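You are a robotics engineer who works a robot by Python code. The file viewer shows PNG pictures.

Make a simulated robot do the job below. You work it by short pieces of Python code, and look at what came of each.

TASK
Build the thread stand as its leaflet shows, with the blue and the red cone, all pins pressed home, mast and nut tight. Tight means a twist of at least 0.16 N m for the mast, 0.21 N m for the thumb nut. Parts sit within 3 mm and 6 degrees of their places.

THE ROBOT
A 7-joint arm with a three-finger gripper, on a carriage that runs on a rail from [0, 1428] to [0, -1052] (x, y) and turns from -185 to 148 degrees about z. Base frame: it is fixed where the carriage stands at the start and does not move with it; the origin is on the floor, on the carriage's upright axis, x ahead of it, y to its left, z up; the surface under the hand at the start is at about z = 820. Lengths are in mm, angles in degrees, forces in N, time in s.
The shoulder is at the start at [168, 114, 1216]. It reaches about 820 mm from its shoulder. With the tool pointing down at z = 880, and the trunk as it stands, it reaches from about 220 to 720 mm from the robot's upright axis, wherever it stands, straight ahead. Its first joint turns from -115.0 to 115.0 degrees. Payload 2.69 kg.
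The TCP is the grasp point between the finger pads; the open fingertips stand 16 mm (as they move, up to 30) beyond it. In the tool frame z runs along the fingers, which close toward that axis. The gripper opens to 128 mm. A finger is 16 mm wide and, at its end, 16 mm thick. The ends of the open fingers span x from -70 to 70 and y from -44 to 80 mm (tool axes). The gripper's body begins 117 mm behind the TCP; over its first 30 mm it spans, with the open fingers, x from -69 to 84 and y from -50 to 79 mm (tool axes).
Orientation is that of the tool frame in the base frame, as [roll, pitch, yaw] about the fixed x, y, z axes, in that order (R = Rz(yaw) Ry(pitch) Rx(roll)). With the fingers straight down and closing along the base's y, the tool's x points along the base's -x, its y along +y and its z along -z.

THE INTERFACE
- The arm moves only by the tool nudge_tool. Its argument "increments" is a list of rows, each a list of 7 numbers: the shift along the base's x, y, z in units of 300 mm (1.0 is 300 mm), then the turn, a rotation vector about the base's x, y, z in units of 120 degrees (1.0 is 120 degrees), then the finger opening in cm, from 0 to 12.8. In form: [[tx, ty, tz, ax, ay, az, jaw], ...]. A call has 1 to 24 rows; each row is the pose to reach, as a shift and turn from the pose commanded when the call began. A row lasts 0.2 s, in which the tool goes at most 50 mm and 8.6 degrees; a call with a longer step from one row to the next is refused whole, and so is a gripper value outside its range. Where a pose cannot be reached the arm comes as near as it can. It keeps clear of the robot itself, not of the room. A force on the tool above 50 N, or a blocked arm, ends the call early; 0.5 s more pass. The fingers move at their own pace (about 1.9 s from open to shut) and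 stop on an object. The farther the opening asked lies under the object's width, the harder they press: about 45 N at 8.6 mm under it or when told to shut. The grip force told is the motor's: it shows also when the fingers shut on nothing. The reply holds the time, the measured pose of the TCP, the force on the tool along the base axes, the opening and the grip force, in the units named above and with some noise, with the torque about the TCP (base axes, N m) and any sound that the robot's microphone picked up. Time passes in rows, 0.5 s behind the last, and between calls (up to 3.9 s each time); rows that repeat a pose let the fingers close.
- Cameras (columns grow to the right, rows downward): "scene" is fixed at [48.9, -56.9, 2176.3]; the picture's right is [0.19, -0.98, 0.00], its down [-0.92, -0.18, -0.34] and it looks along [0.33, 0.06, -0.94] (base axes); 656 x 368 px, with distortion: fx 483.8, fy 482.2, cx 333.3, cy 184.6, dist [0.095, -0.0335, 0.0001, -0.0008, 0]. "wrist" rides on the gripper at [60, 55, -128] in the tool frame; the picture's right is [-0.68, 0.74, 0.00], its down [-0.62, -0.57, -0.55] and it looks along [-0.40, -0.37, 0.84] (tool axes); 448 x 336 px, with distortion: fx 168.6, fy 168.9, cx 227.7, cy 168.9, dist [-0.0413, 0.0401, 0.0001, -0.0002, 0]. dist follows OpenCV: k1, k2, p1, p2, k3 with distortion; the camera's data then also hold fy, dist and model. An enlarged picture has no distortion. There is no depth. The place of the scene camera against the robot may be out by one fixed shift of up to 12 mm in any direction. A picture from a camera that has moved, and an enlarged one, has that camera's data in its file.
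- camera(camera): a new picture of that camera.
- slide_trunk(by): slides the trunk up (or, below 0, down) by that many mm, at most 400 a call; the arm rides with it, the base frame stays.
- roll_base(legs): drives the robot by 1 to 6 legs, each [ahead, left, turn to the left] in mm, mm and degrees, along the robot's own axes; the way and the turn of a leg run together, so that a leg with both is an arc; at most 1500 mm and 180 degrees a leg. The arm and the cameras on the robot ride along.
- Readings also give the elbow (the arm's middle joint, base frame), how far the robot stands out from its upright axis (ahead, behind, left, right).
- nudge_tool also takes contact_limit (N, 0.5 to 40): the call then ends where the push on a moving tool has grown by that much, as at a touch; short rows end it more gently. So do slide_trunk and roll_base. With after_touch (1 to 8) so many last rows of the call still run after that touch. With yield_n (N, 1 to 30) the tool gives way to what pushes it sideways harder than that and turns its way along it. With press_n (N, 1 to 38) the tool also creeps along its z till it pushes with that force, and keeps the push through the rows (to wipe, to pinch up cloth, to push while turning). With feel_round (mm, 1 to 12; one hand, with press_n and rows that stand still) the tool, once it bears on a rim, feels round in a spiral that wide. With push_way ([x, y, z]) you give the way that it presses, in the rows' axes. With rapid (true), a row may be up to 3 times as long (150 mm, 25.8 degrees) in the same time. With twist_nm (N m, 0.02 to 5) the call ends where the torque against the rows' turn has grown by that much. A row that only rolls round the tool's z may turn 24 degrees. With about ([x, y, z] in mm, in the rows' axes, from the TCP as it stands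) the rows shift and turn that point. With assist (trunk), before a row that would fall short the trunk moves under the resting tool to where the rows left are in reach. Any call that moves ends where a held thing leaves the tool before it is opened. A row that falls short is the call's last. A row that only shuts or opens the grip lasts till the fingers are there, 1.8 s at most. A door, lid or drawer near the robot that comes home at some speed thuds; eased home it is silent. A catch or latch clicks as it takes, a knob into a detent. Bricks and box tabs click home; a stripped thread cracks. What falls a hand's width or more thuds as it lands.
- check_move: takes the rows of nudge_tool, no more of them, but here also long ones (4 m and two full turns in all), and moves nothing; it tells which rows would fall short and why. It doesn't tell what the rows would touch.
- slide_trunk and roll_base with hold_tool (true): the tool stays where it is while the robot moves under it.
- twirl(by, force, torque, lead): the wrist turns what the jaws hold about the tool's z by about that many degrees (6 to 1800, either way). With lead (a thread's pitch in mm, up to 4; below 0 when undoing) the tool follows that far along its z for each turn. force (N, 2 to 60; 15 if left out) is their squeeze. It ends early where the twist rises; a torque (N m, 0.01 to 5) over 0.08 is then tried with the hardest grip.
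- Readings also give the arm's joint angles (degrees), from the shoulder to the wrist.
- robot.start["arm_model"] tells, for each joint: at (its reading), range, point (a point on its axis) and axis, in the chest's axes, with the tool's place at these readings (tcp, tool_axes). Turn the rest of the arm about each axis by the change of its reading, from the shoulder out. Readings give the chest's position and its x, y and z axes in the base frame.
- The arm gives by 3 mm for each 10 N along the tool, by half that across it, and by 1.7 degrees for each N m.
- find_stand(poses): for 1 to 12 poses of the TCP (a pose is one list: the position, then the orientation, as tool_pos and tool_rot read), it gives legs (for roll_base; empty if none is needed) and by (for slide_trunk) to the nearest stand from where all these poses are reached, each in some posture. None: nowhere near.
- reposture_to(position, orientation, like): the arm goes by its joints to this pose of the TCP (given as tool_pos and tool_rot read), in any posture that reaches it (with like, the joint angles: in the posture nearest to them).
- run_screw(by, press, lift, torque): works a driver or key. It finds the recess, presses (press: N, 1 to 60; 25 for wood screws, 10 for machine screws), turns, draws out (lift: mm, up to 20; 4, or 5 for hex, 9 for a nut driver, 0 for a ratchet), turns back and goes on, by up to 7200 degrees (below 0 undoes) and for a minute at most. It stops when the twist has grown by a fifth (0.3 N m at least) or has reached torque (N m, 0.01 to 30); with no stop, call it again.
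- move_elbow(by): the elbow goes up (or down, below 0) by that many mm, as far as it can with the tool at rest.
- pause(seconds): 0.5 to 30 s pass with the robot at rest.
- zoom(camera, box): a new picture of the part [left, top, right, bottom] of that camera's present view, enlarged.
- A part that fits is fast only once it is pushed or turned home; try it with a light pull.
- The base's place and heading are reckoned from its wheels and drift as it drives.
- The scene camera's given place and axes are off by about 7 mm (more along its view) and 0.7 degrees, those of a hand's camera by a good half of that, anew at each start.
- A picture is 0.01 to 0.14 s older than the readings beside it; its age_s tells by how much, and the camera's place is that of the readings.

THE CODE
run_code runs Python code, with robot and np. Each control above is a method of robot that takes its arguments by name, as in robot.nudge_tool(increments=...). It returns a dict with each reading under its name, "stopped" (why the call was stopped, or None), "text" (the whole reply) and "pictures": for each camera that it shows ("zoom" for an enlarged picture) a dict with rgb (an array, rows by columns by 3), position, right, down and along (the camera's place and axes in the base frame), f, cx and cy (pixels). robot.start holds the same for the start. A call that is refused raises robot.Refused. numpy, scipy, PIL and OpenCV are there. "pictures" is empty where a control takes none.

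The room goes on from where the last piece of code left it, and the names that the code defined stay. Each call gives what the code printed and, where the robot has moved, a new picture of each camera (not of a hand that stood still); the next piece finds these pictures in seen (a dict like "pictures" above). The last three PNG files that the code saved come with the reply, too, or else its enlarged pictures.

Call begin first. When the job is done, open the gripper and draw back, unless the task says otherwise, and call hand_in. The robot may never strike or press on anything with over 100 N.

Request:
begin()

```text
The code runs in /workdir/runs/start0.
time: 0.0
tool_pos: [458.2, 325.7, 1070.3]
tool_rot: [180.0, 0.0, -180.0]
ft_force: [-0.3, -0.5, -0.1]
torque: [0.0, -0.01, 0.02]
width: 128.0
grasp_force: 0.0
joint angles: [-46.7, 10.6, 26.7, 104.5, -15.2, 57.0, 20.9]
elbow: [298.2, 207.5, 1474.7]
trunk travel left (down, up): [-853.0, 137.0]
robot x, y, heading: [0.2, 1.5, -0.4]
stands out: [538.0, 219.0, 1638.0, 1262.0]
chest position: [-0.5, 0.4, 1236.6]
chest axes: [[1.0, 0.0, 0.0], [0.0, 1.0, 0.0], [0.0, 0.0, 1.0]]
at 0 s; pictures: scene, wrist
```

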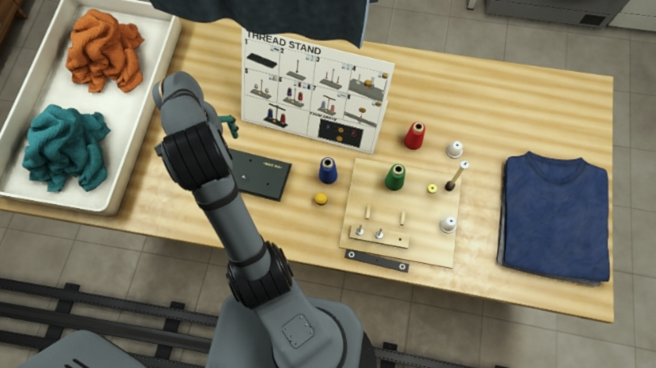

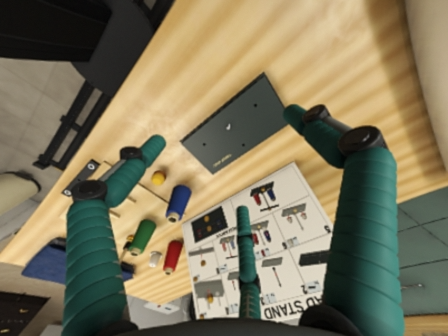

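```python
from PIL import Image
import cv2
def save(p,name,scale=1):
    im=Image.fromarray(p['rgb'])
    if scale!=1: im=im.resize((int(im.width*scale),int(im.height*scale)),Image.LANCZOS)
    im.save(name)
print(robot.start.keys())
print(robot.start['arm_model'])
z=robot.zoom(camera='scene',box=[230,20,410,160])
p=z['pictures']['zoom']; print(p['rgb'].shape, {k:v for k,v in p.items() if k!='rgb'})
save(p,'a.png')
z=robot.zoom(camera='scene',box=[300,110,490,290])
save(z['pictures']['zoom'],'b.png')
print({k:v for k,v in robot.start['pictures']['wrist'].items() if k!='rgb'})
```

```text
dict_keys(['stopped', 'text', 'time', 'tool_pos', 'tool_rot', 'ft_force', 'torque', 'width', 'grasp_force', 'joint angles', 'elbow', 'trunk travel left (down, up)', 'robot x, y, heading', 'stands out', 'chest position', 'chest axes', 'pictures', 'arm_model'])
{'at': [-46.71, 10.59, 26.71, 104.47, -15.19, 57.02, 20.92], 'range': [[-112.0, 112.0], [-135.0, 135.0], [-18.0, 155.0], [2.0, 147.0], [-164.0, 164.0], [-164.0, 164.0], [-172.0, 172.0]], 'point': [[60.0, 0.0, -100.0], [167.7, 114.3, -20.0], [167.7, 114.3, 0.0], [297.3, 208.9, 240.8], [361.3, 255.6, 218.1], [457.7, 325.9, 113.8], [457.7, 325.9, 43.8]], 'axis': [[0.0, 0.0, -1.0], [0.0, 0.0, -1.0], [-0.5895, 0.8078, 0.0], [-0.5895, 0.8078, 0.0], [0.608, 0.4437, -0.6583], [-0.3092, 0.8089, -0.5001], [0.0, 0.0001, -1.0]], 'slides': [False, False, False, False, False, False, False], 'tcp': [457.7, 325.9, -166.2], 'tool_axes': [[-1.0, 0.0001, 0.0], [0.0001, 1.0, 0.0001], [0.0, 0.0001, -1.0]]}
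(373, 656, 3) {'position': array([  48.9,  -56.9, 2176.3]), 'right': array([ 0.1903, -0.9817,  0.    ]), 'down': array([-0.923 , -0.179 , -0.3406]), 'along': array([ 0.3344,  0.0648, -0.9402]), 'f': 1299.0, 'cx': 363.1, 'cy': 438.8, 'age_s': 0.042}
{'position': array([ 399.7,  380.5, 1196.9]), 'right': array([6.760e-01, 7.369e-01, 3.000e-04]), 'down': array([ 0.6163, -0.5656,  0.548 ]), 'along': array([ 0.404 , -0.3702, -0.8364]), 'f': 168.6, 'cx': 227.7, 'cy': 168.9, 'fy': 168.9, 'dist': array([-0.0413,  0.0401,  0.0001, -0.0002,  0.    ]), 'model': 'radial', 'age_s': 0.034}
at 0 s; pictures: a.png, b.png
```

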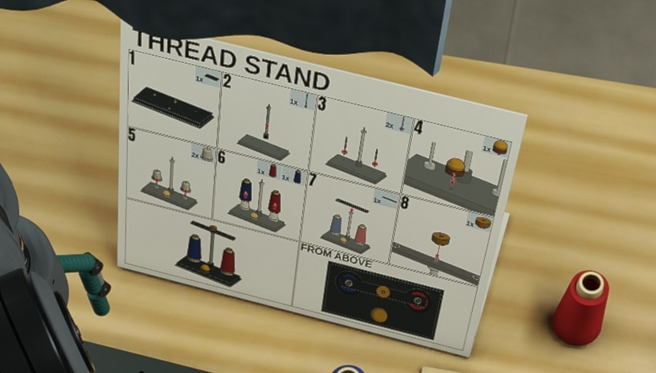

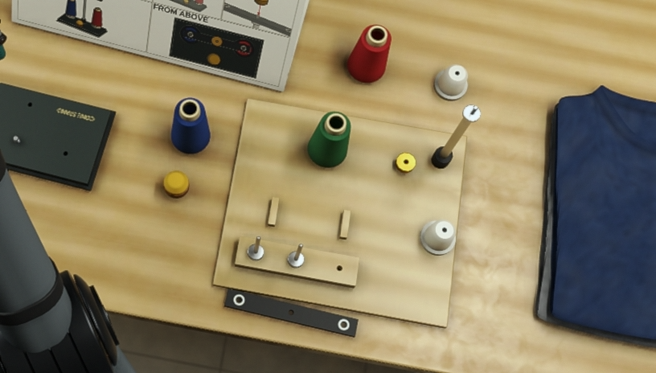

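```python
def zoom(cam,box,name=None,scale=1):
    z=robot.zoom(camera=cam,box=box)
    p=z['pictures']['zoom']
    if name: save(p,name,scale)
    return p
zoom('scene',[238,35,328,95],'a.png',1.6)
zoom('scene',[305,48,395,108],'b.png',1.6)
zoom('scene',[238,70,328,130],'c.png',1.6)
```

```text
at 0 s; pictures: a.png, b.png, c.png
```

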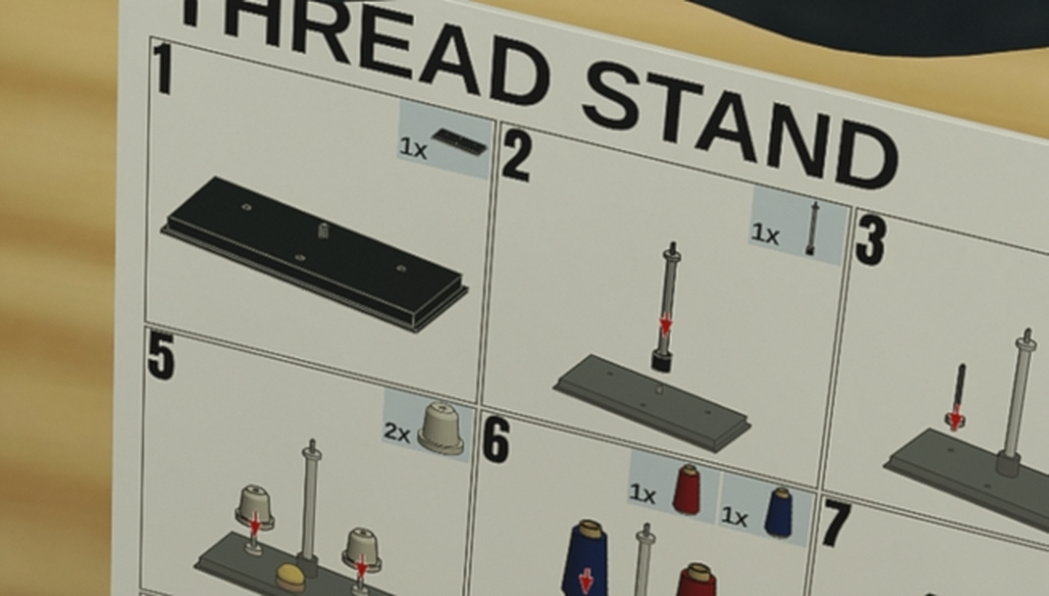

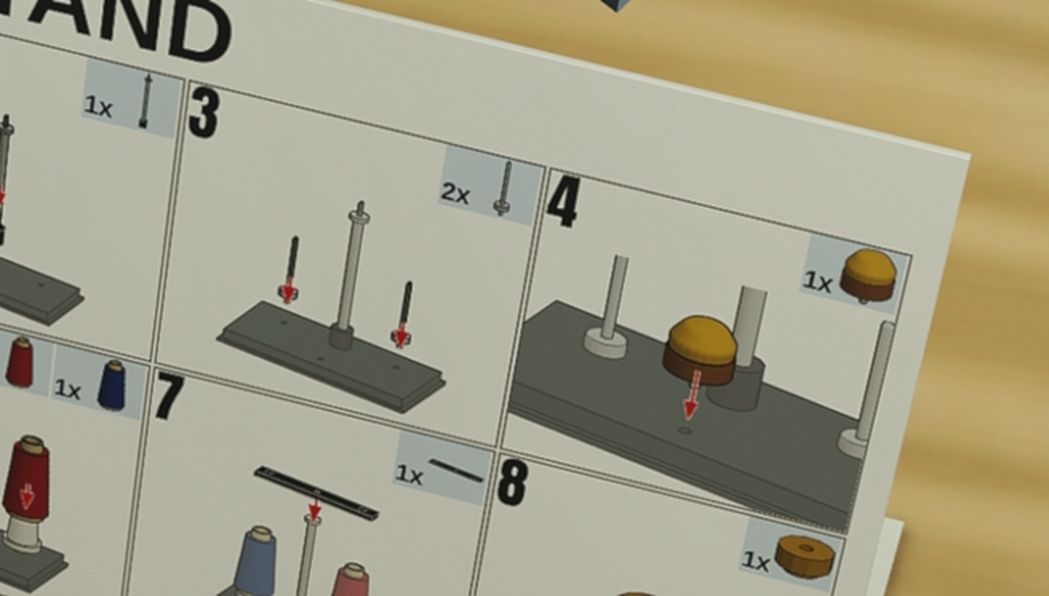

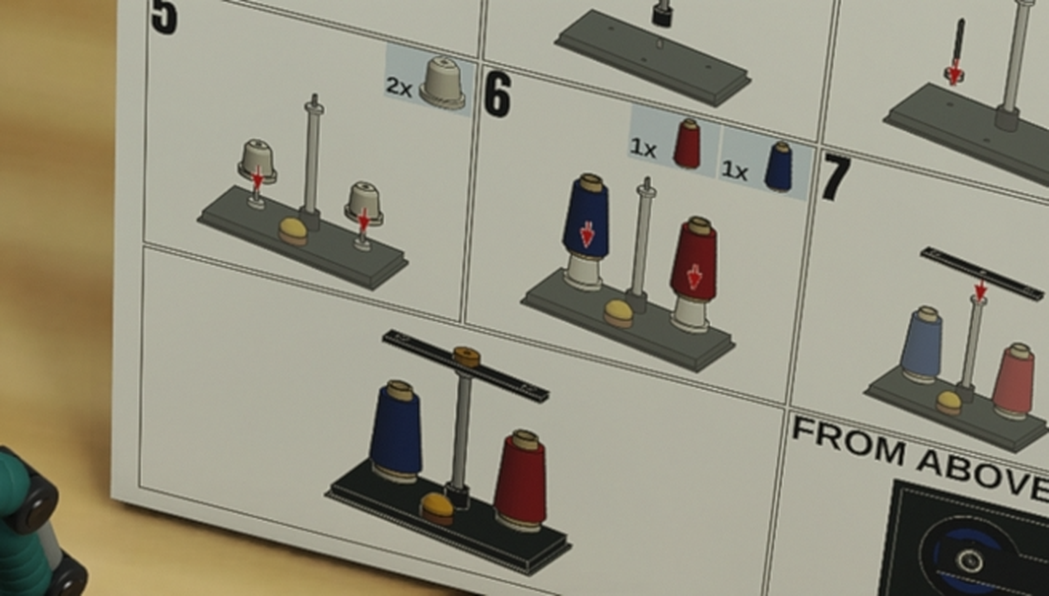

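```python
zoom('scene',[300,85,390,150],'a.png',1.6)
zoom('scene',[400,130,490,240],'b.png',1.6)
zoom('scene',[335,195,425,280],'c.png',1.6)
```

```text
at 0 s; pictures: a.png, b.png, c.png
```

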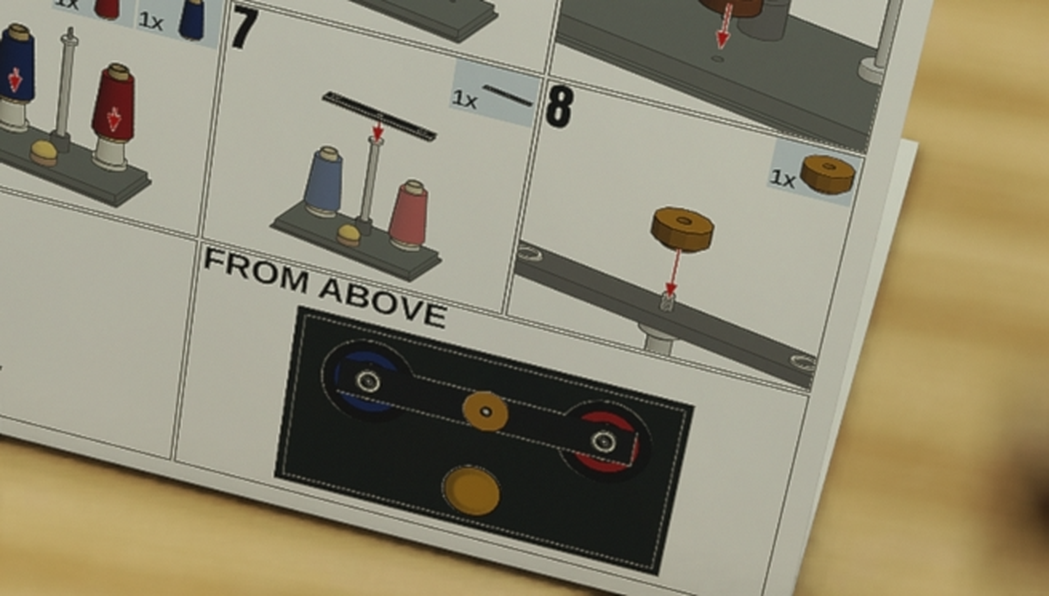

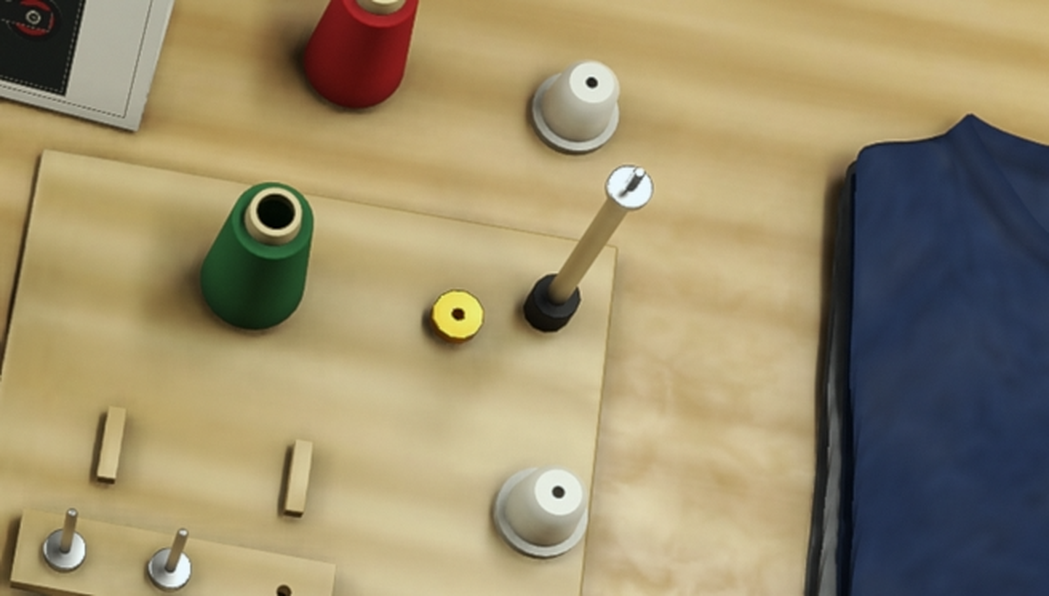

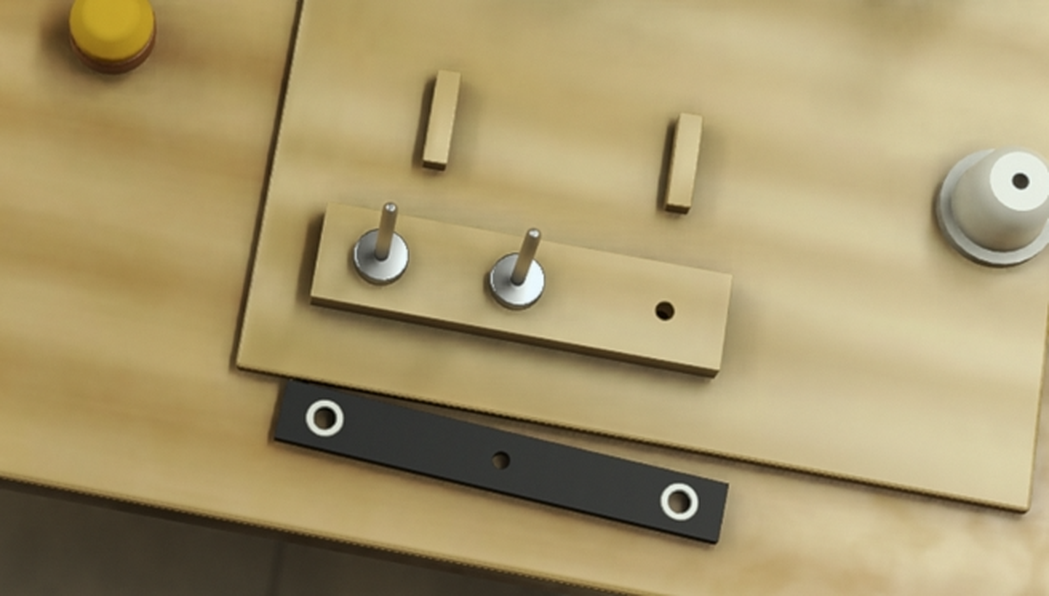

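```python
zoom('scene',[295,150,355,215],'a.png',1.6)
zoom('scene',[215,140,305,210],'b.png',1.6)
def ray(p,u,v):
    if 'dist' in p and p['dist'] is not None:
        K=np.array([[p['f'],0,p['cx']],[0,p.get('fy',p['f']),p['cy']],[0,0,1.]])
        x,y=cv2.undistortPoints(np.array([[[u,v]]],float),K,np.array(p['dist'],float))[0,0]
    else:
        x,y=(u-p['cx'])/p['f'],(v-p['cy'])/p['f']
    d=np.array(p['right'])*x+np.array(p['down'])*y+np.array(p['along'])
    return np.array(p['position'],float),d/np.linalg.norm(d)
def atz(p,u,v,z):
    o,d=ray(p,u,v); return o+d*(z-o[2])/d[2]
def proj(p,X):
    X=np.array(X,float)-p['position']
    c=np.array([X@p['right'],X@p['down'],X@p['along']])
    if 'dist' in p and p['dist'] is not None:
        K=np.array([[p['f'],0,p['cx']],[0,p.get('fy',p['f']),p['cy']],[0,0,1.]])
        return cv2.projectPoints(c[None],np.zeros(3),np.zeros(3),K,np.array(p['dist'],float))[0][0,0]
    return np.array([p['cx']+p['f']*c[0]/c[2],p['cy']+p['f']*c[1]/c[2]])
S0=robot.start['pictures']['scene']
for n,(u,v) in dict(blue=(328,175),cush=(320,199),green=(395,181),red=(414,141),h1=(455,150),h2=(448,225),nut=(432,188),mast=(449,186),pin1=(360,233),pin2=(380,236),bar=(377,261),stud=(244,178),basecorner=(292,164),leafL=(241,121),leafR=(375,154)).items():
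    print(n,atz(S0,u,v,820).round())
w=zoom('wrist',[170,60,300,190],'c.png',1.5)
```

```text
blue [558.  58. 820.]
cush [479.  66. 820.]
green [ 578. -142.  820.]
red [ 719. -180.  820.]
h1 [ 712. -306.  820.]
h2 [ 472. -311.  820.]
nut [ 576. -253.  820.]
mast [ 592. -301.  820.]
pin1 [400. -67. 820.]
pin2 [ 402. -125.  820.]
bar [ 330. -128.  820.]
stud [501. 302. 820.]
basecorner [573. 172. 820.]
leafL [684. 359. 820.]
leafR [653. -69. 820.]
at 0 s; pictures: a.png, b.png, c.png
```

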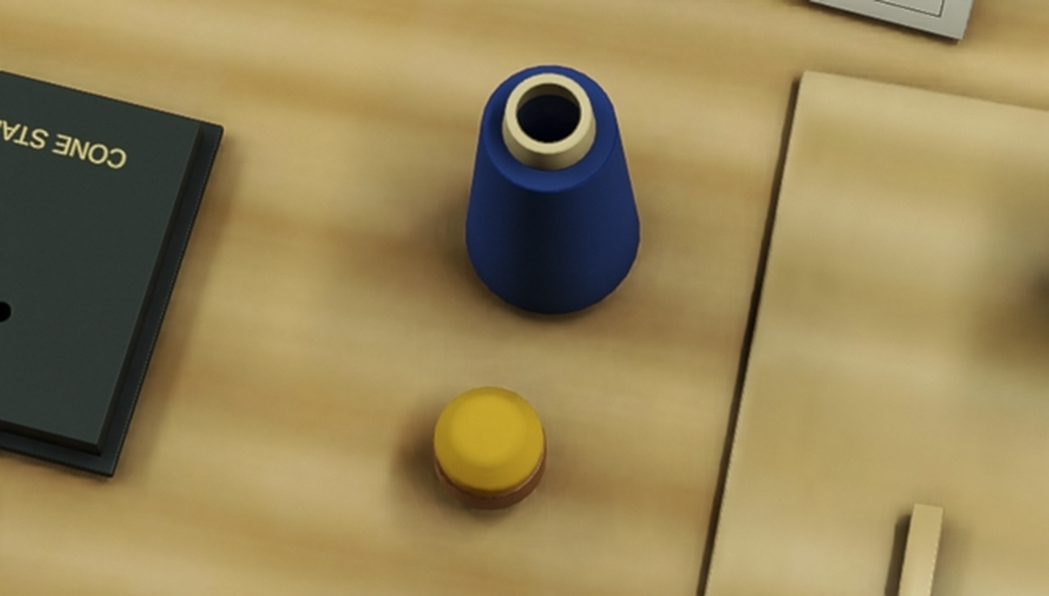

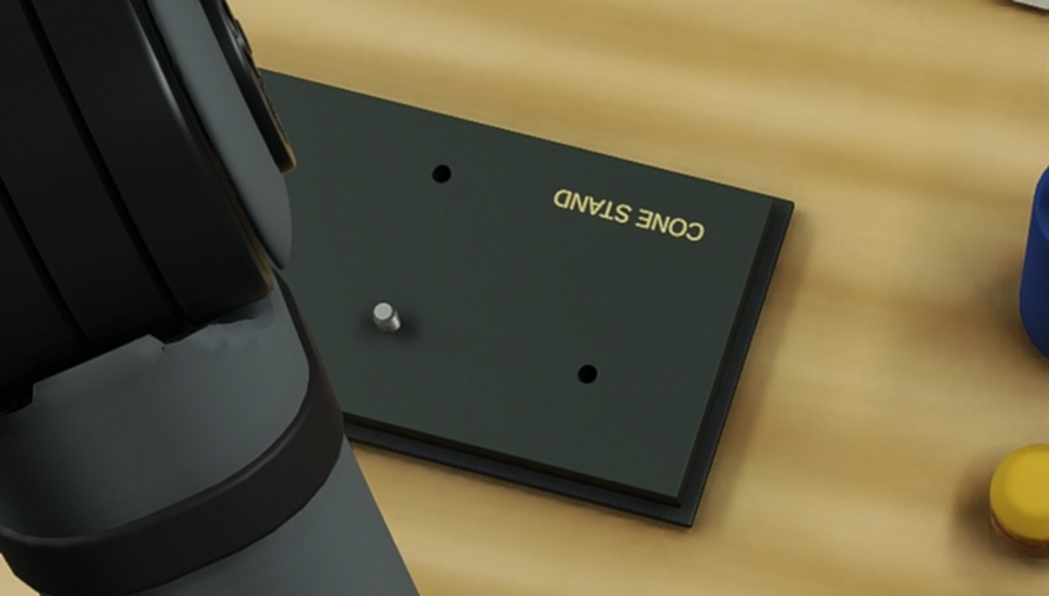

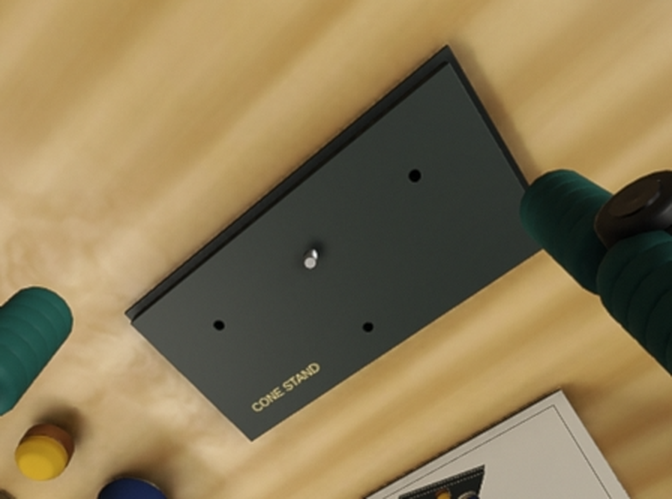

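```python
from scipy.spatial.transform import Rotation as Rot
import json, time
np.set_printoptions(suppress=True,precision=2,linewidth=160)
R0=np.diag([-1.,1,-1])
def Rz(a): return Rot.from_euler('z',a,degrees=True).as_matrix()
def RT(psi): return Rz(psi)@R0
def Rof(r): return Rot.from_euler('xyz',r['tool_rot'],degrees=True).as_matrix()
def psi_of(R): 
    M=R@R0.T; return np.degrees(np.arctan2(M[1,0]-M[0,1],M[0,0]+M[1,1]))
class St: pass
st=St(); st.r=robot.start; st.p=np.array(robot.start['tool_pos'],float); st.R=RT(0); st.jaw=128.
def show(r,tag=''):
    R=Rof(r)
    print(tag,'t',r['time'],'pos',np.array(r['tool_pos']),'psi %.1f'%psi_of(R),'zax',R[:,2].round(3).tolist(),'F',r['ft_force'],'T',r['torque'],'w',r['width'],'gf',r['grasp_force'],'stop',r['stopped'])
    for l in r['text'].split('\n'):
        if not any(l.startswith(k) for k in ['time','tool_pos','tool_rot','ft_force','torque','width','grasp_force','joint angles','elbow','trunk travel','robot x','stands out','chest']): 
            if l.strip(): print('   |',l)
def mkrows(p0,R0_,p1,R1,jaw,step=30,astep=7,hold=0,dpsi=None):
    d=np.array(p1,float)-p0
    rv=Rot.from_matrix(R1@R0_.T).as_rotvec(degrees=True)
    n=int(max(1,np.ceil(np.linalg.norm(d)/step),np.ceil(np.linalg.norm(rv)/astep)))
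    rows=[list(d*k/n/300)+list(rv*k/n/120)+[jaw/10] for k in range(1,n+1)]
    return rows+[rows[-1]]*hold
def chk(p,psi,jaw=128):
    d=np.array(p,float)-st.p
    rv=Rot.from_matrix(RT(psi)@st.R.T).as_rotvec(degrees=True)
    r=robot.check_move(increments=[list(d/300)+list(rv/120)+[jaw/10]])
    return r['text']
for p,psi in [((700,-300,850),0),((710,-180,880),0),((330,-128,850),0),((500,380,850),0),((500,300,1100),0),((580,-295,1050),0)]:
    print(p,chk(p,psi))
print(robot.find_stand(poses=[[700,-300,850,180,0,180],[330,-128,850,180,0,180],[500,380,850,180,0,180],[500,300,1100,180,0,180],[710,-180,1000,180,0,180]])['text'])
```

```text
(700, -300, 850) would fall short: row 1 (row 1: the arm can't take that pose from this posture; short by 47.0 mm and 0.0 degrees; no clear posture reaches the last pose from here; it does with the tool turned by [0.0, -15.0, 0.0] degrees about the base axes; with assist the robot looks for a place from which the rows are in reach)
(710, -180, 880) every row is in reach
(330, -128, 850) every row is in reach
(500, 380, 850) every row is in reach
(500, 300, 1100) every row is in reach
(580, -295, 1050) every row is in reach
legs: None
by: None
at 0 s; pictures: scene, wrist
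```

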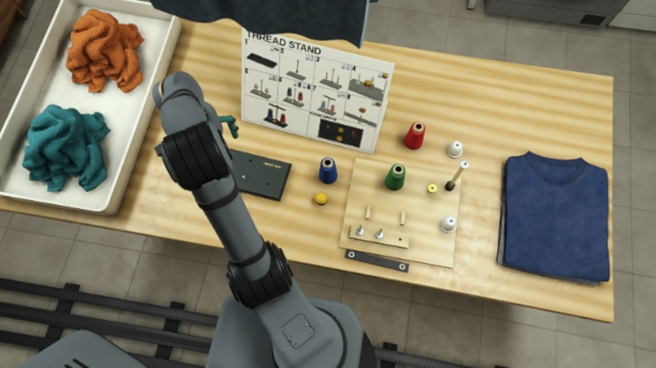

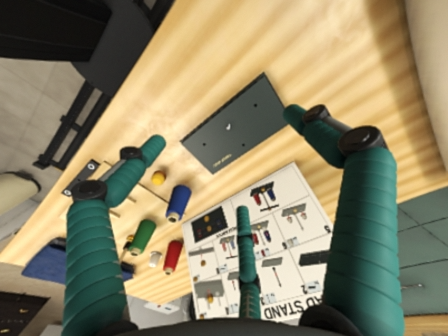

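```python
def nudge(rows,**kw):
    r=robot.nudge_tool(increments=[list(map(float,x)) for x in rows],**kw); st.r=r
    return r
def sync(r=None):
    r=r or st.r
    st.p=np.array(r['tool_pos'],float); st.R=Rof(r)
def go(p=None,R=None,jaw=None,step=30,astep=7,hold=0,quiet=False,**kw):
    p=st.p.copy() if p is None else np.array(p,float)
    R=st.R if R is None else (RT(R) if np.isscalar(R) else R)
    jaw=st.jaw if jaw is None else jaw
    d=p-st.p; rv=Rot.from_matrix(R@st.R.T).as_rotvec(degrees=True)
    n=int(max(1,np.ceil(np.linalg.norm(d)/step),np.ceil(np.linalg.norm(rv)/astep)))
    m=int(np.ceil(n/(24-hold)))
    p0,Ra=st.p.copy(),st.R.copy()
    for k in range(1,m+1):
        pk=p0+d*k/m; Rk=Rot.from_rotvec(rv*k/m,degrees=True).as_matrix()@Ra
        rows=mkrows(st.p,st.R,pk,Rk,jaw,step*1.001,astep*1.001,hold if k==m else 0)
        r=nudge(rows,**kw); st.jaw=jaw
        st.p,st.R=pk,Rk
        if r['stopped'] or 'short' in r['text']:
            sync(r); show(r,'STOP'); return r
    if not quiet: show(r)
    return r
Rt=Rot.from_euler('y',-45,degrees=True).as_matrix()@RT(42)
d=np.array([0,0,0.]); rv=Rot.from_matrix(Rt@st.R.T).as_rotvec(degrees=True)
t=robot.check_move(increments=mkrows(st.p,st.R,st.p,Rt,128))['text'];print(t)
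if 'every row' in t:
    r=go(R=Rt); print(r['text'])
```

```text
every row is in reach
 t 2.3 pos [ 458.1  326.2 1069.9] psi 41.9 zax [0.71, -0.001, -0.705] F [-0.1, -0.1, 0.0] T [-0.01, 0.02, 0.03] w 128.0 gf 0.1 stop None
   | joints allow a turn about the tool's z of: [60.0, -280.0]
time: 2.3
tool_pos: [458.1, 326.2, 1069.9]
tool_rot: [-146.0, 31.8, -128.1]
ft_force: [-0.1, -0.1, 0.0]
torque: [-0.01, 0.02, 0.03]
width: 128.0
grasp_force: 0.1
joint angles: [-71.5, 21.6, 23.2, 144.0, -129.5, 44.1, 110.6]
elbow: [204.2, 260.2, 1487.5]
joints allow a turn about the tool's z of: [60.0, -280.0]
trunk travel left (down, up): [-853.0, 137.0]
robot x, y, heading: [0.2, 1.5, -0.4]
stands out: [525.0, 218.0, 1638.0, 1262.0]
chest position: [-0.4, 0.6, 1236.6]
chest axes: [[1.0, 0.0, -0.0001], [0.0, 1.0, -0.0002], [0.0001, 0.0002, 1.0]]
at 2 s; pictures: scene, wrist
```

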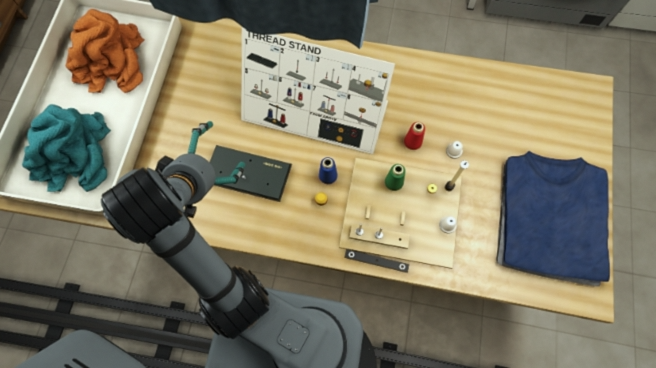

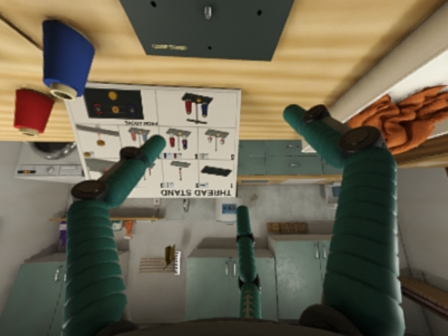

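```python
def tri(obs):
    A=np.zeros((3,3));b=np.zeros(3);rs=[]
    for p,u,v in obs:
        o,d=ray(p,u,v);M=np.eye(3)-np.outer(d,d);A+=M;b+=M@o;rs.append((o,M))
    X=np.linalg.solve(A,b)
    return X,[round(float(np.linalg.norm(M@(X-o))),2) for o,M in rs]
W1=seen['wrist']
print(W1['position'],W1['along'])
print('leaf bottom L',tri([(S0,241,121),(W1,241,90)]))
print('leaf top L', tri([(S0,243,26),(W1,237,197)]))
Rt=Rot.from_euler('y',-80,degrees=True).as_matrix()@RT(42)
t=robot.check_move(increments=mkrows(st.p,st.R,[560,326,1100],Rt,128))['text'];print(t)
if 'every row' in t:
    r=go([560,326,1100],R=Rt); print(r['joint angles'],r['elbow'])
```

```text
[ 310.9  327.4 1101.4] [ 0.98 -0.01 -0.2 ]
leaf bottom L (array([682.35, 358.58, 824.55]), [1.01, 1.01])
leaf top L (array([ 840.15,  347.71, 1081.66]), [3.6, 3.6])
every row is in reach
 t 3.8 pos [ 559.7  326.2 1099.4] psi 42.0 zax [0.985, 0.003, -0.172] F [0.4, 0.4, 0.8] T [0.01, 0.05, -0.04] w 128.0 gf 0.1 stop None
   | joints allow a turn about the tool's z of: [60.0, -280.0]
[-65.0, 15.6, 52.4, 137.8, -164.7, 105.1, 112.7] [288.4, 328.7, 1380.5]
at 4 s; pictures: scene, wrist
```

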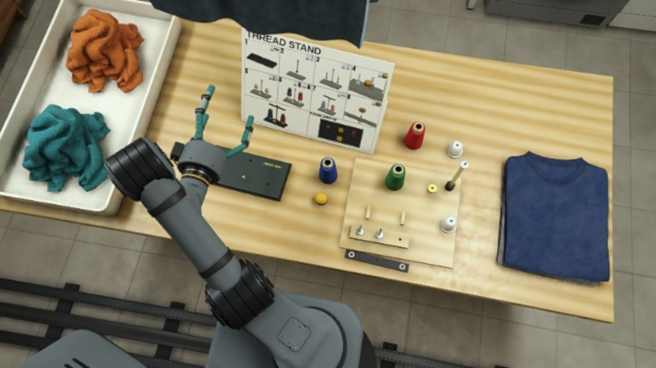

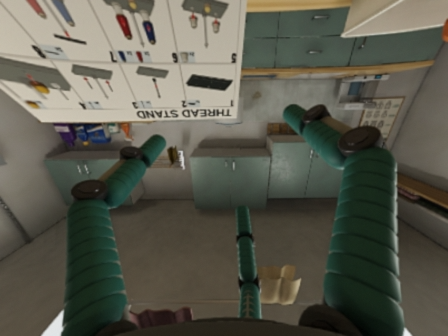

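```python
go([458,326,1070],R=Rot.from_euler('y',-45,degrees=True).as_matrix()@RT(42))
go([458,326,1070],R=0)
r=go([495,300,930],R=0); print(r['joint angles'],r['elbow'])
for i in range(5):
    r=robot.pause(seconds=0.5); print(r['tool_pos'],r['tool_rot'],r['ft_force'],r['chest position'])
c=robot.camera(camera='wrist'); print(c.keys(), c['text'])
p=zoom('wrist',[130,60,330,210],'a.png',1.5);print(p['rgb'].shape,{k:v for k,v in p.items() if k!='rgb'})
```

```text
t 5.2 pos [ 457.3  326.3 1069.2] psi 42.1 zax [0.707, -0.001, -0.707] F [-0.1, 0.5, 0.4] T [-0.02, 0.01, 0.01] w 128.0 gf 0.1 stop None
   | joints allow a turn about the tool's z of: [60.0, -280.0]
 t 7.4 pos [ 457.5  326.6 1068.9] psi -0.2 zax [-0.002, 0.002, -1.0] F [0.9, -0.1, 0.7] T [0.02, 0.02, -0.03] w 128.0 gf 0.0 stop None
   | joints allow a turn about the tool's z of: [160.0, -200.0]
 t 8.8 pos [494.8 299.3 928.8] psi -0.2 zax [-0.002, 0.002, -1.0] F [-0.6, -1.0, 0.3] T [0.04, -0.06, 0.01] w 128.0 gf 0.1 stop None
   | joints allow a turn about the tool's z of: [160.0, -200.0]
[-43.4, 12.6, 48.2, 104.9, -7.8, 31.3, 22.7] [377.6, 229.7, 1400.4]
[494.9, 299.6, 928.4] [180.0, 0.0, -180.0] [0.7, 0.2, 0.0] [-0.5, 0.4, 1236.6]
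[494.7, 299.6, 928.6] [180.0, 0.0, -180.0] [-0.5, 0.2, 0.0] [-0.5, 0.4, 1236.6]
[494.7, 299.6, 928.6] [180.0, 0.0, -180.0] [-0.3, 0.0, -0.1] [-0.5, 0.4, 1236.6]
[494.7, 299.6, 928.6] [180.0, 0.0, -180.0] [0.3, -0.2, -0.1] [-0.5, 0.4, 1236.6]
[494.7, 299.6, 928.6] [180.0, 0.0, -180.0] [-0.4, -0.3, 0.1] [-0.5, 0.4, 1236.6]
dict_keys(['stopped', 'text', 'taken', 'pictures']) taken
(333, 448, 3) {'position': array([ 436.3,  355.5, 1055.7]), 'right': array([0.68, 0.74, 0.  ]), 'down': array([ 0.62, -0.57,  0.55]), 'along': array([ 0.4 , -0.37, -0.84]), 'f': 370.9, 'cx': 218.7, 'cy': 241.5, 'age_s': 0.029}
at 11 s; pictures: scene, wrist, a.png
```

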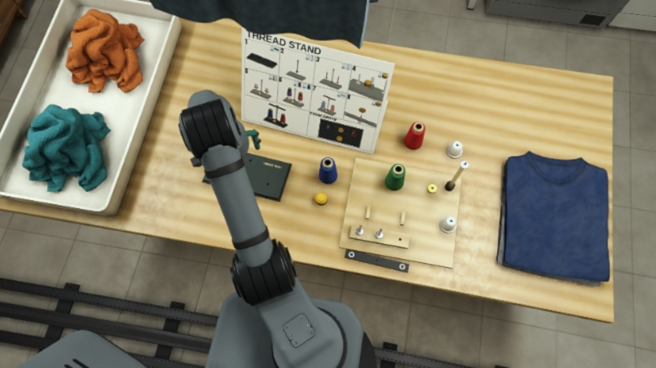

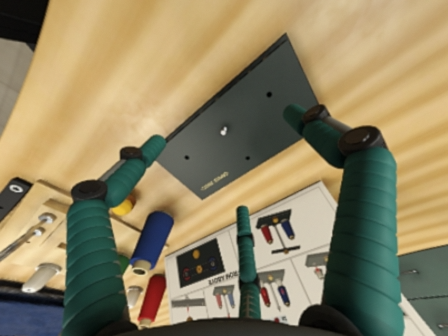

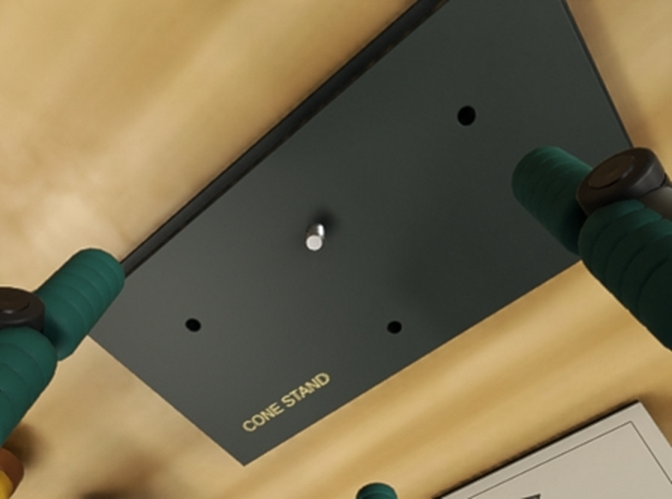

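```python
CAL=np.zeros(6); FS=1.0
def corr(p,cal=None):
    cal=CAL if cal is None else cal
    Rc=np.array([p['right'],p['down'],p['along']],float).T
    q=dict(p); q['position']=np.array(p['position'],float)+Rc@cal[:3]
    Rc=Rc@Rot.from_rotvec(cal[3:6],degrees=True).as_matrix()
    q['right'],q['down'],q['along']=Rc.T
    return q
def wcam():
    return robot.camera(camera='wrist')['pictures']['wrist']
def zoomat(w,X,h=37,cam='wrist'):
    u,v=proj(corr(w) if cam=='wrist' else w,X)
    H,W=w['rgb'].shape[:2]
    hv=h*H/W
    if not(3<u<W-3 and 3<v<H-3): return None
    u=min(max(u,h),W-h); v=min(max(v,hv),H-hv)
    return zoom(cam,[int(round(u-h)),int(round(v-hv)),int(round(u+h)),int(round(v+hv))])
def darkblob(p,uv,rad=70,dark=True):
    g=cv2.GaussianBlur(p['rgb'].astype(np.float32).mean(2),(0,0),1.2)
    H,W=g.shape; yy,xx=np.mgrid[:H,:W]
    m=(xx-uv[0])**2+(yy-uv[1])**2<rad**2
    if m.sum()<50: return None
    if not dark: g=255-g
    bg=np.median(g[m]); mn=g[m].min()
    b=((g<(bg+mn)/2)).astype(np.uint8)
    n,lab,stt,cen=cv2.connectedComponentsWithStats(b)
    i=np.argmin(np.where(m,g,999)); l=lab.flat[i]
    if l==0: return None
    return cen[l],stt[l],bg-mn
w=wcam()
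HOLES={}
p=zoom('wrist',[130,60,330,210])
for n,(u,v) in dict(hB=(193,325),hC=(394,327),hR=(466,116),stud=(314,242)).items():
    HOLES[n]=atz(p,u/1.5,v/1.5,838 if n!='stud' else 850); print(n,HOLES[n])
OBS=[]
def grab(tag):
    w=wcam(); ims=[]
    for n in ['hB','hC','hR']:
        p=zoomat(w,HOLES[n])
        if p is None: continue
        uv=proj(corr(p),HOLES[n]); b=darkblob(p,uv)
        im=p['rgb'].copy()
        if b is not None:
            OBS.append(dict(tag=tag,n=n,p=p,uv=b[0],st=b[1],con=b[2]))
            cv2.drawMarker(im,tuple(int(round(x)) for x in b[0]),(255,0,0),0,10)
        cv2.putText(im,'%d %s %s'%(len(OBS)-1,tag,n),(5,30),0,1,(255,255,0),2)
        ims.append(cv2.resize(im,(224,168)))
    return ims
def sheet(ims,name,cols=6):
    h,w=ims[0].shape[:2]; rows=(len(ims)+cols-1)//cols
    S=np.zeros((rows*h,cols*w,3),np.uint8)
    for i,im in enumerate(ims): S[i//cols*h:i//cols*h+h,i%cols*w:i%cols*w+w]=cv2.resize(im,(w,h))
    Image.fromarray(S).save(name)
ims=[]
for i,(pos,psi) in enumerate([((495,300,930),0),((495,300,900),60),((495,300,900),120),((495,300,900),-60),((495,300,900),-120),((495,300,900),-180+10)]):
    if i==3: go(pos,0,quiet=True)
    go(pos,psi,quiet=True); robot.pause(seconds=0.5)
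    ims+=grab(str(psi))
sheet(ims,'a.png')
```

```text
hB [485.37 228.56 838.  ]
hC [547.15 294.05 838.  ]
hR [496.46 368.49 838.  ]
stud [490.66 298.42 850.  ]
at 29 s; pictures: scene, wrist, a.png
```

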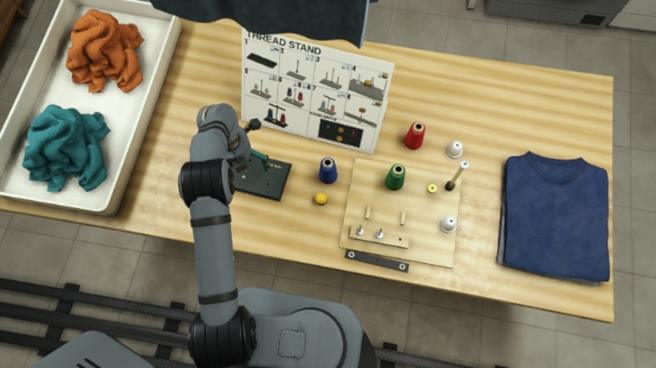

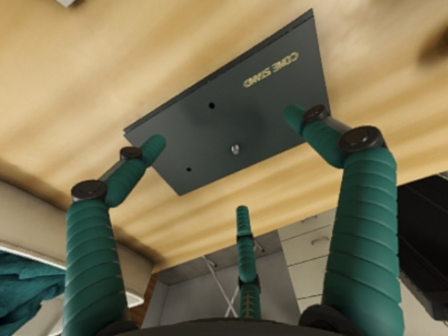

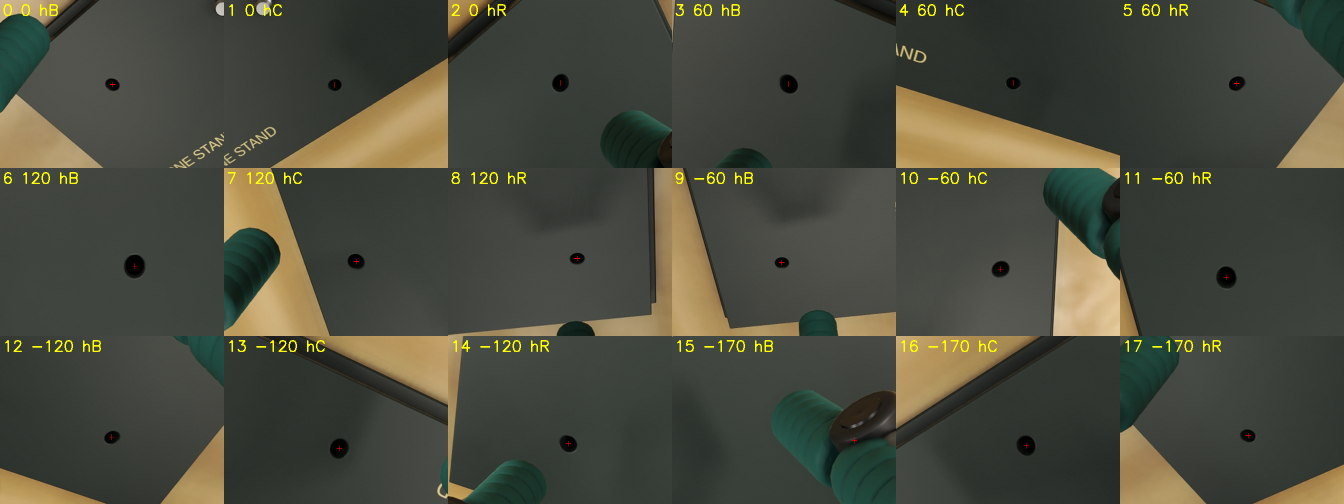

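```python
BAD={15}
ims=[]
def tilt(ax,a,psi): return Rot.from_euler(ax,a,degrees=True).as_matrix()@RT(psi)
print(st.r['joint angles'])
for tag,pos,R in [('a',(495,300,1020),RT(-120)),('b',(480,300,930),tilt('x',18,-60)),('c',(480,300,930),tilt('x',-18,-60)),('d',(480,300,930),tilt('y',-18,0)),('e',(480,300,930),tilt('y',15,0)),('f',(450,300,1020),RT(30)),('g',(500,300,880),RT(10))]:
    go(pos,R,quiet=True); robot.pause(seconds=0.5)
    ims+=grab(tag)
sheet(ims,'a.png')
show(st.r); print(st.r['joint angles'])
```

```text
[-95.6, 77.9, 64.6, 66.8, -15.1, 56.9, 172.4]
 t 44.9 pos [500.  299.4 878.7] psi 10.0 zax [-0.001, -0.004, -1.0] F [-0.5, 0.4, 0.6] T [-0.02, 0.0, 0.0] w 128.0 gf 0.2 stop None
   | joints allow a turn about the tool's z of: [180.0, -190.0]
[-63.1, 39.7, 57.2, 94.4, -8.7, 33.0, 5.2]
at 45 s; pictures: scene, wrist, a.png
```

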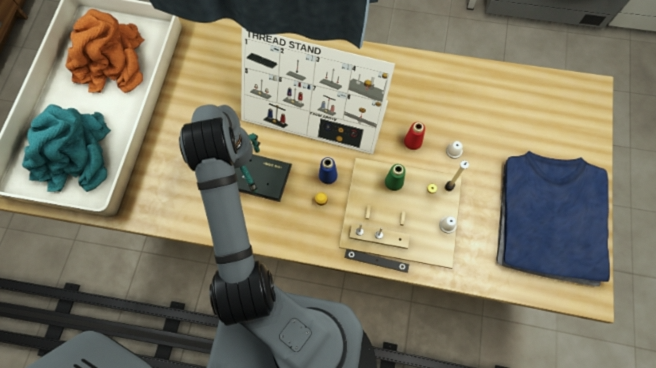

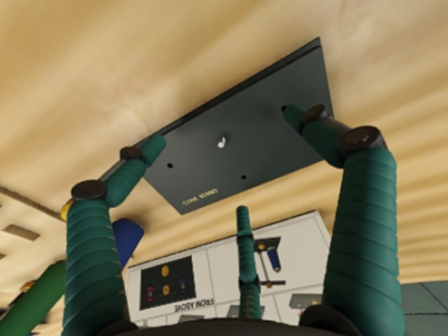

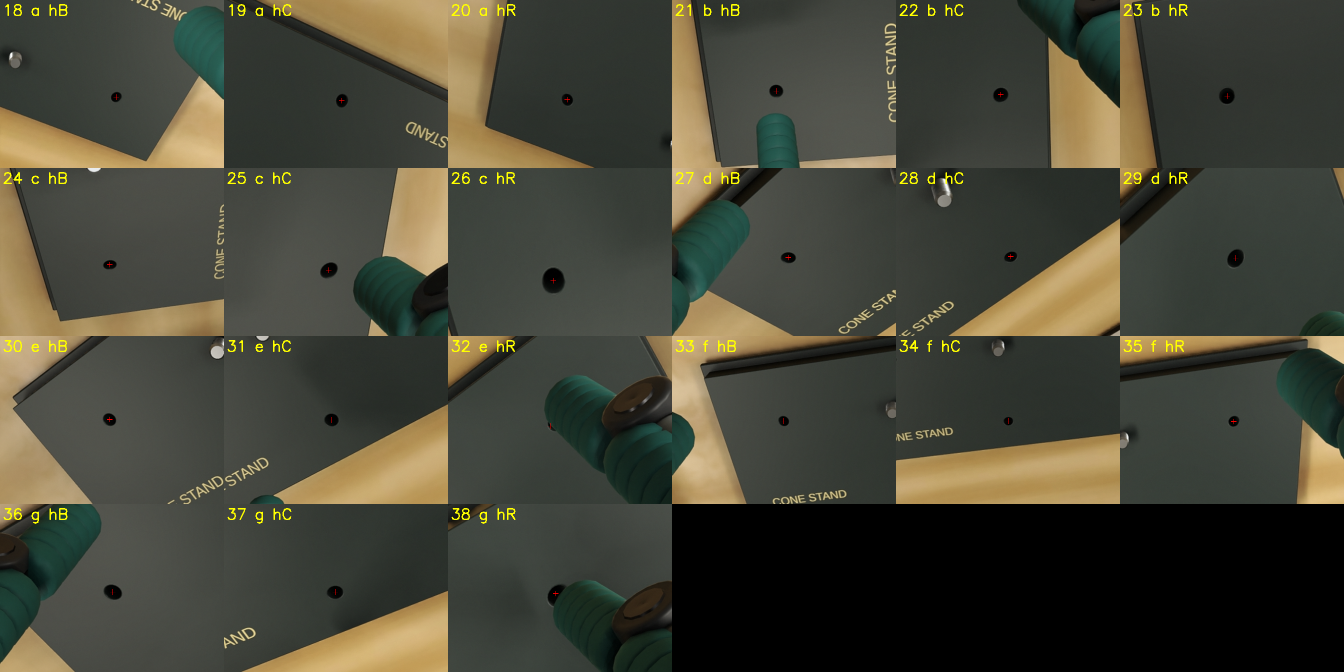

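```python
from scipy.optimize import least_squares
BAD={15,32,38}
good=[o for i,o in enumerate(OBS) if i not in BAD]
names=['hB','hC','hR']
def res(x):
    out=[]
    for o in good:
        q=corr(o['p'],x[:6]); X=x[6+3*names.index(o['n']):][:3]
        e=proj(q,X)-o['uv']; dist=(X-q['position'])@q['along']
        out+=list(e/q['f']*dist)
    return np.array(out)
x0=np.r_[np.zeros(6),np.concatenate([HOLES[n] for n in names])]
s=least_squares(res,x0)
print(s.x[:6],s.x[6:].reshape(3,3),'rms',np.sqrt(np.mean(s.fun**2)))
print(np.sqrt(np.diag(np.linalg.inv(s.jac.T@s.jac)))*np.sqrt(np.mean(s.fun**2)))
for o,e in zip(good,s.fun.reshape(-1,2)): print(o['tag'],o['n'],e,end=' | ')
H=s.x[6:].reshape(3,3); print(np.linalg.norm(H[0]-H[2]))
```

```text
[-2.77 -3.58 -7.05 -0.47  0.24 -1.21] [[482.31 227.1  841.47]
 [543.14 294.62 841.37]
 [490.03 368.54 841.15]] rms 0.6269203748524395
[0.62 0.8  1.42 0.15 0.17 0.3  0.46 0.66 1.08 0.5  0.36 1.08 0.44 0.62 1.05]
0 hB [-0.42  1.27] | 0 hC [-0.64  1.32] | 0 hR [-0.88  1.45] | 60 hB [1.41 0.62] | 60 hC [1.27 0.54] | 60 hR [1.17 0.56] | 120 hB [-0.39 -0.87] | 120 hC [-0.64 -0.78] | 120 hR [-0.24 -0.51] | -60 hB [-0.03 -0.43] | -60 hC [ 0.35 -0.76] | -60 hR [-0.34 -1.27] | -120 hB [0.51 0.45] | -120 hC [0.26 0.17] | -120 hR [-0.    0.21] | -170 hC [-0.42  0.21] | -170 hR [-0.26 -0.15] | a hB [-0.84 -0.06] | a hC [-0.55  0.47] | a hR [-0.1   0.36] | b hB [ 0.45 -0.02] | b hC [ 0.14 -0.16] | b hR [0.09 0.09] | c hB [0.74 0.18] | c hC [0.75 0.27] | c hR [0.4  0.02] | d hB [-0.41 -0.22] | d hC [-0.64  0.11] | d hR [-0.65  0.24] | e hB [-0.84  0.36] | e hC [-0.55  0.3 ] | f hB [ 0.89 -0.66] | f hC [ 0.51 -1.02] | f hR [ 0.26 -0.75] | g hB [-0.28 -0.83] | g hC [-0.08 -0.66] | 141.6499149337841
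at 45 s; pictures: none, as the robot has not moved
```

```python
CAL=s.x[:6].copy()
for n,X in zip(names,H): HOLES[n]=X.copy()
go((490,298,910),10,quiet=True)
ims=[]; n0=len(OBS)
for psi in [10,50,90,130,90,50,10,-30,-70,-110,-70,-30,10]:
    r=go(None,psi,quiet=True); r=robot.pause(seconds=0.5); print(psi,r['joint angles'],r['tool_pos'],r['tool_rot'])
    ims+=grab('r%d_%d'%(psi,len(OBS)))
sheet(ims,'a.png',cols=7)
ims=[]
for j in [60,30,12,0]:
    go(jaw=j,hold=6); ims.append(zoom('wrist',[130,90,330,240])['rgb'])
sheet(ims,'b.png',2)
zoom('scene',[190,100,310,200],'c.png',1.5)
```

```text
10 [-64.1, 40.5, 51.3, 98.7, -9.2, 34.7, 4.8] [490.3, 298.7, 909.5] [-179.9, 0.1, -169.9]
50 [-58.1, 32.6, 50.2, 101.6, -8.7, 32.7, -32.6] [490.2, 298.9, 909.4] [-179.9, 0.0, -129.8]
90 [-54.8, 28.0, 49.5, 103.5, -8.3, 31.1, -70.8] [489.5, 298.7, 909.0] [-179.7, 0.0, -90.1]
130 [-48.3, 19.0, 48.8, 105.5, -8.1, 29.8, -107.7] [490.7, 297.4, 910.1] [-180.0, -0.2, -50.2]
90 [-52.6, 25.1, 49.3, 103.9, -8.2, 31.2, -70.2] [491.1, 297.1, 910.3] [179.9, -0.2, -90.1]
50 [-59.6, 34.7, 50.4, 101.0, -8.3, 33.3, -33.8] [491.2, 296.9, 910.0] [180.0, 0.1, -130.1]
10 [-63.5, 40.0, 51.2, 98.6, -8.6, 35.1, 4.1] [489.3, 297.6, 909.3] [179.8, -0.2, -169.9]
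-30 [-68.4, 46.1, 51.7, 95.5, -9.8, 38.3, 42.3] [490.1, 299.6, 910.6] [-179.9, -0.2, 150.0]
-70 [-72.2, 51.0, 52.6, 93.3, -9.8, 39.5, 80.6] [488.6, 297.8, 910.7] [180.0, -0.2, 110.0]
-110 [-75.6, 55.0, 53.9, 90.4, -10.9, 41.7, 119.9] [488.9, 297.2, 909.3] [-179.9, 0.2, 70.1]
-70 [-72.0, 50.7, 52.3, 93.5, -10.1, 39.5, 81.2] [489.9, 299.0, 910.1] [179.9, -0.1, 109.9]
-30 [-66.9, 44.2, 50.9, 97.2, -9.5, 36.8, 43.4] [490.0, 299.3, 910.2] [179.9, 0.1, 149.9]
10 [-61.2, 36.7, 49.8, 100.2, -9.2, 35.0, 5.7] [489.8, 299.0, 909.9] [-179.9, -0.1, -170.0]
 t 73.9 pos [489.8 299.  909.9] psi 10.0 zax [-0.001, -0.002, -1.0] F [-0.4, -0.7, 1.1] T [-0.03, -0.01, 0.02] w 60.2 gf 0.0 stop None
   | mean force: [0.07, 0.18, 0.12]
   | joints allow a turn about the tool's z of: [180.0, -190.0]
 t 75.9 pos [489.8 299.  909.9] psi 10.0 zax [-0.001, -0.002, -1.0] F [0.1, -0.2, 0.1] T [0.0, 0.01, 0.0] w 29.9 gf 0.0 stop None
   | mean force: [-0.17, 0.14, -0.07]
   | joints allow a turn about the tool's z of: [180.0, -190.0]
 t 77.9 pos [489.8 299.  909.9] psi 10.0 zax [-0.001, -0.002, -1.0] F [-0.5, -0.8, 0.3] T [0.02, 0.03, -0.02] w 12.1 gf 0.0 stop None
   | mean force: [0.12, 0.17, 0.07]
   | joints allow a turn about the tool's z of: [180.0, -190.0]
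 t 79.7 pos [489.8 299.  909.9] psi 10.0 zax [-0.001, -0.002, -1.0] F [0.0, 0.1, 0.1] T [0.01, 0.02, -0.02] w 2.9 gf 44.6 stop None
   | mean force: [0.13, 0.03, 0.05]
   | joints allow a turn about the tool's z of: [180.0, -190.0]
at 80 s; pictures: scene, wrist, a.png, b.png, c.png
```

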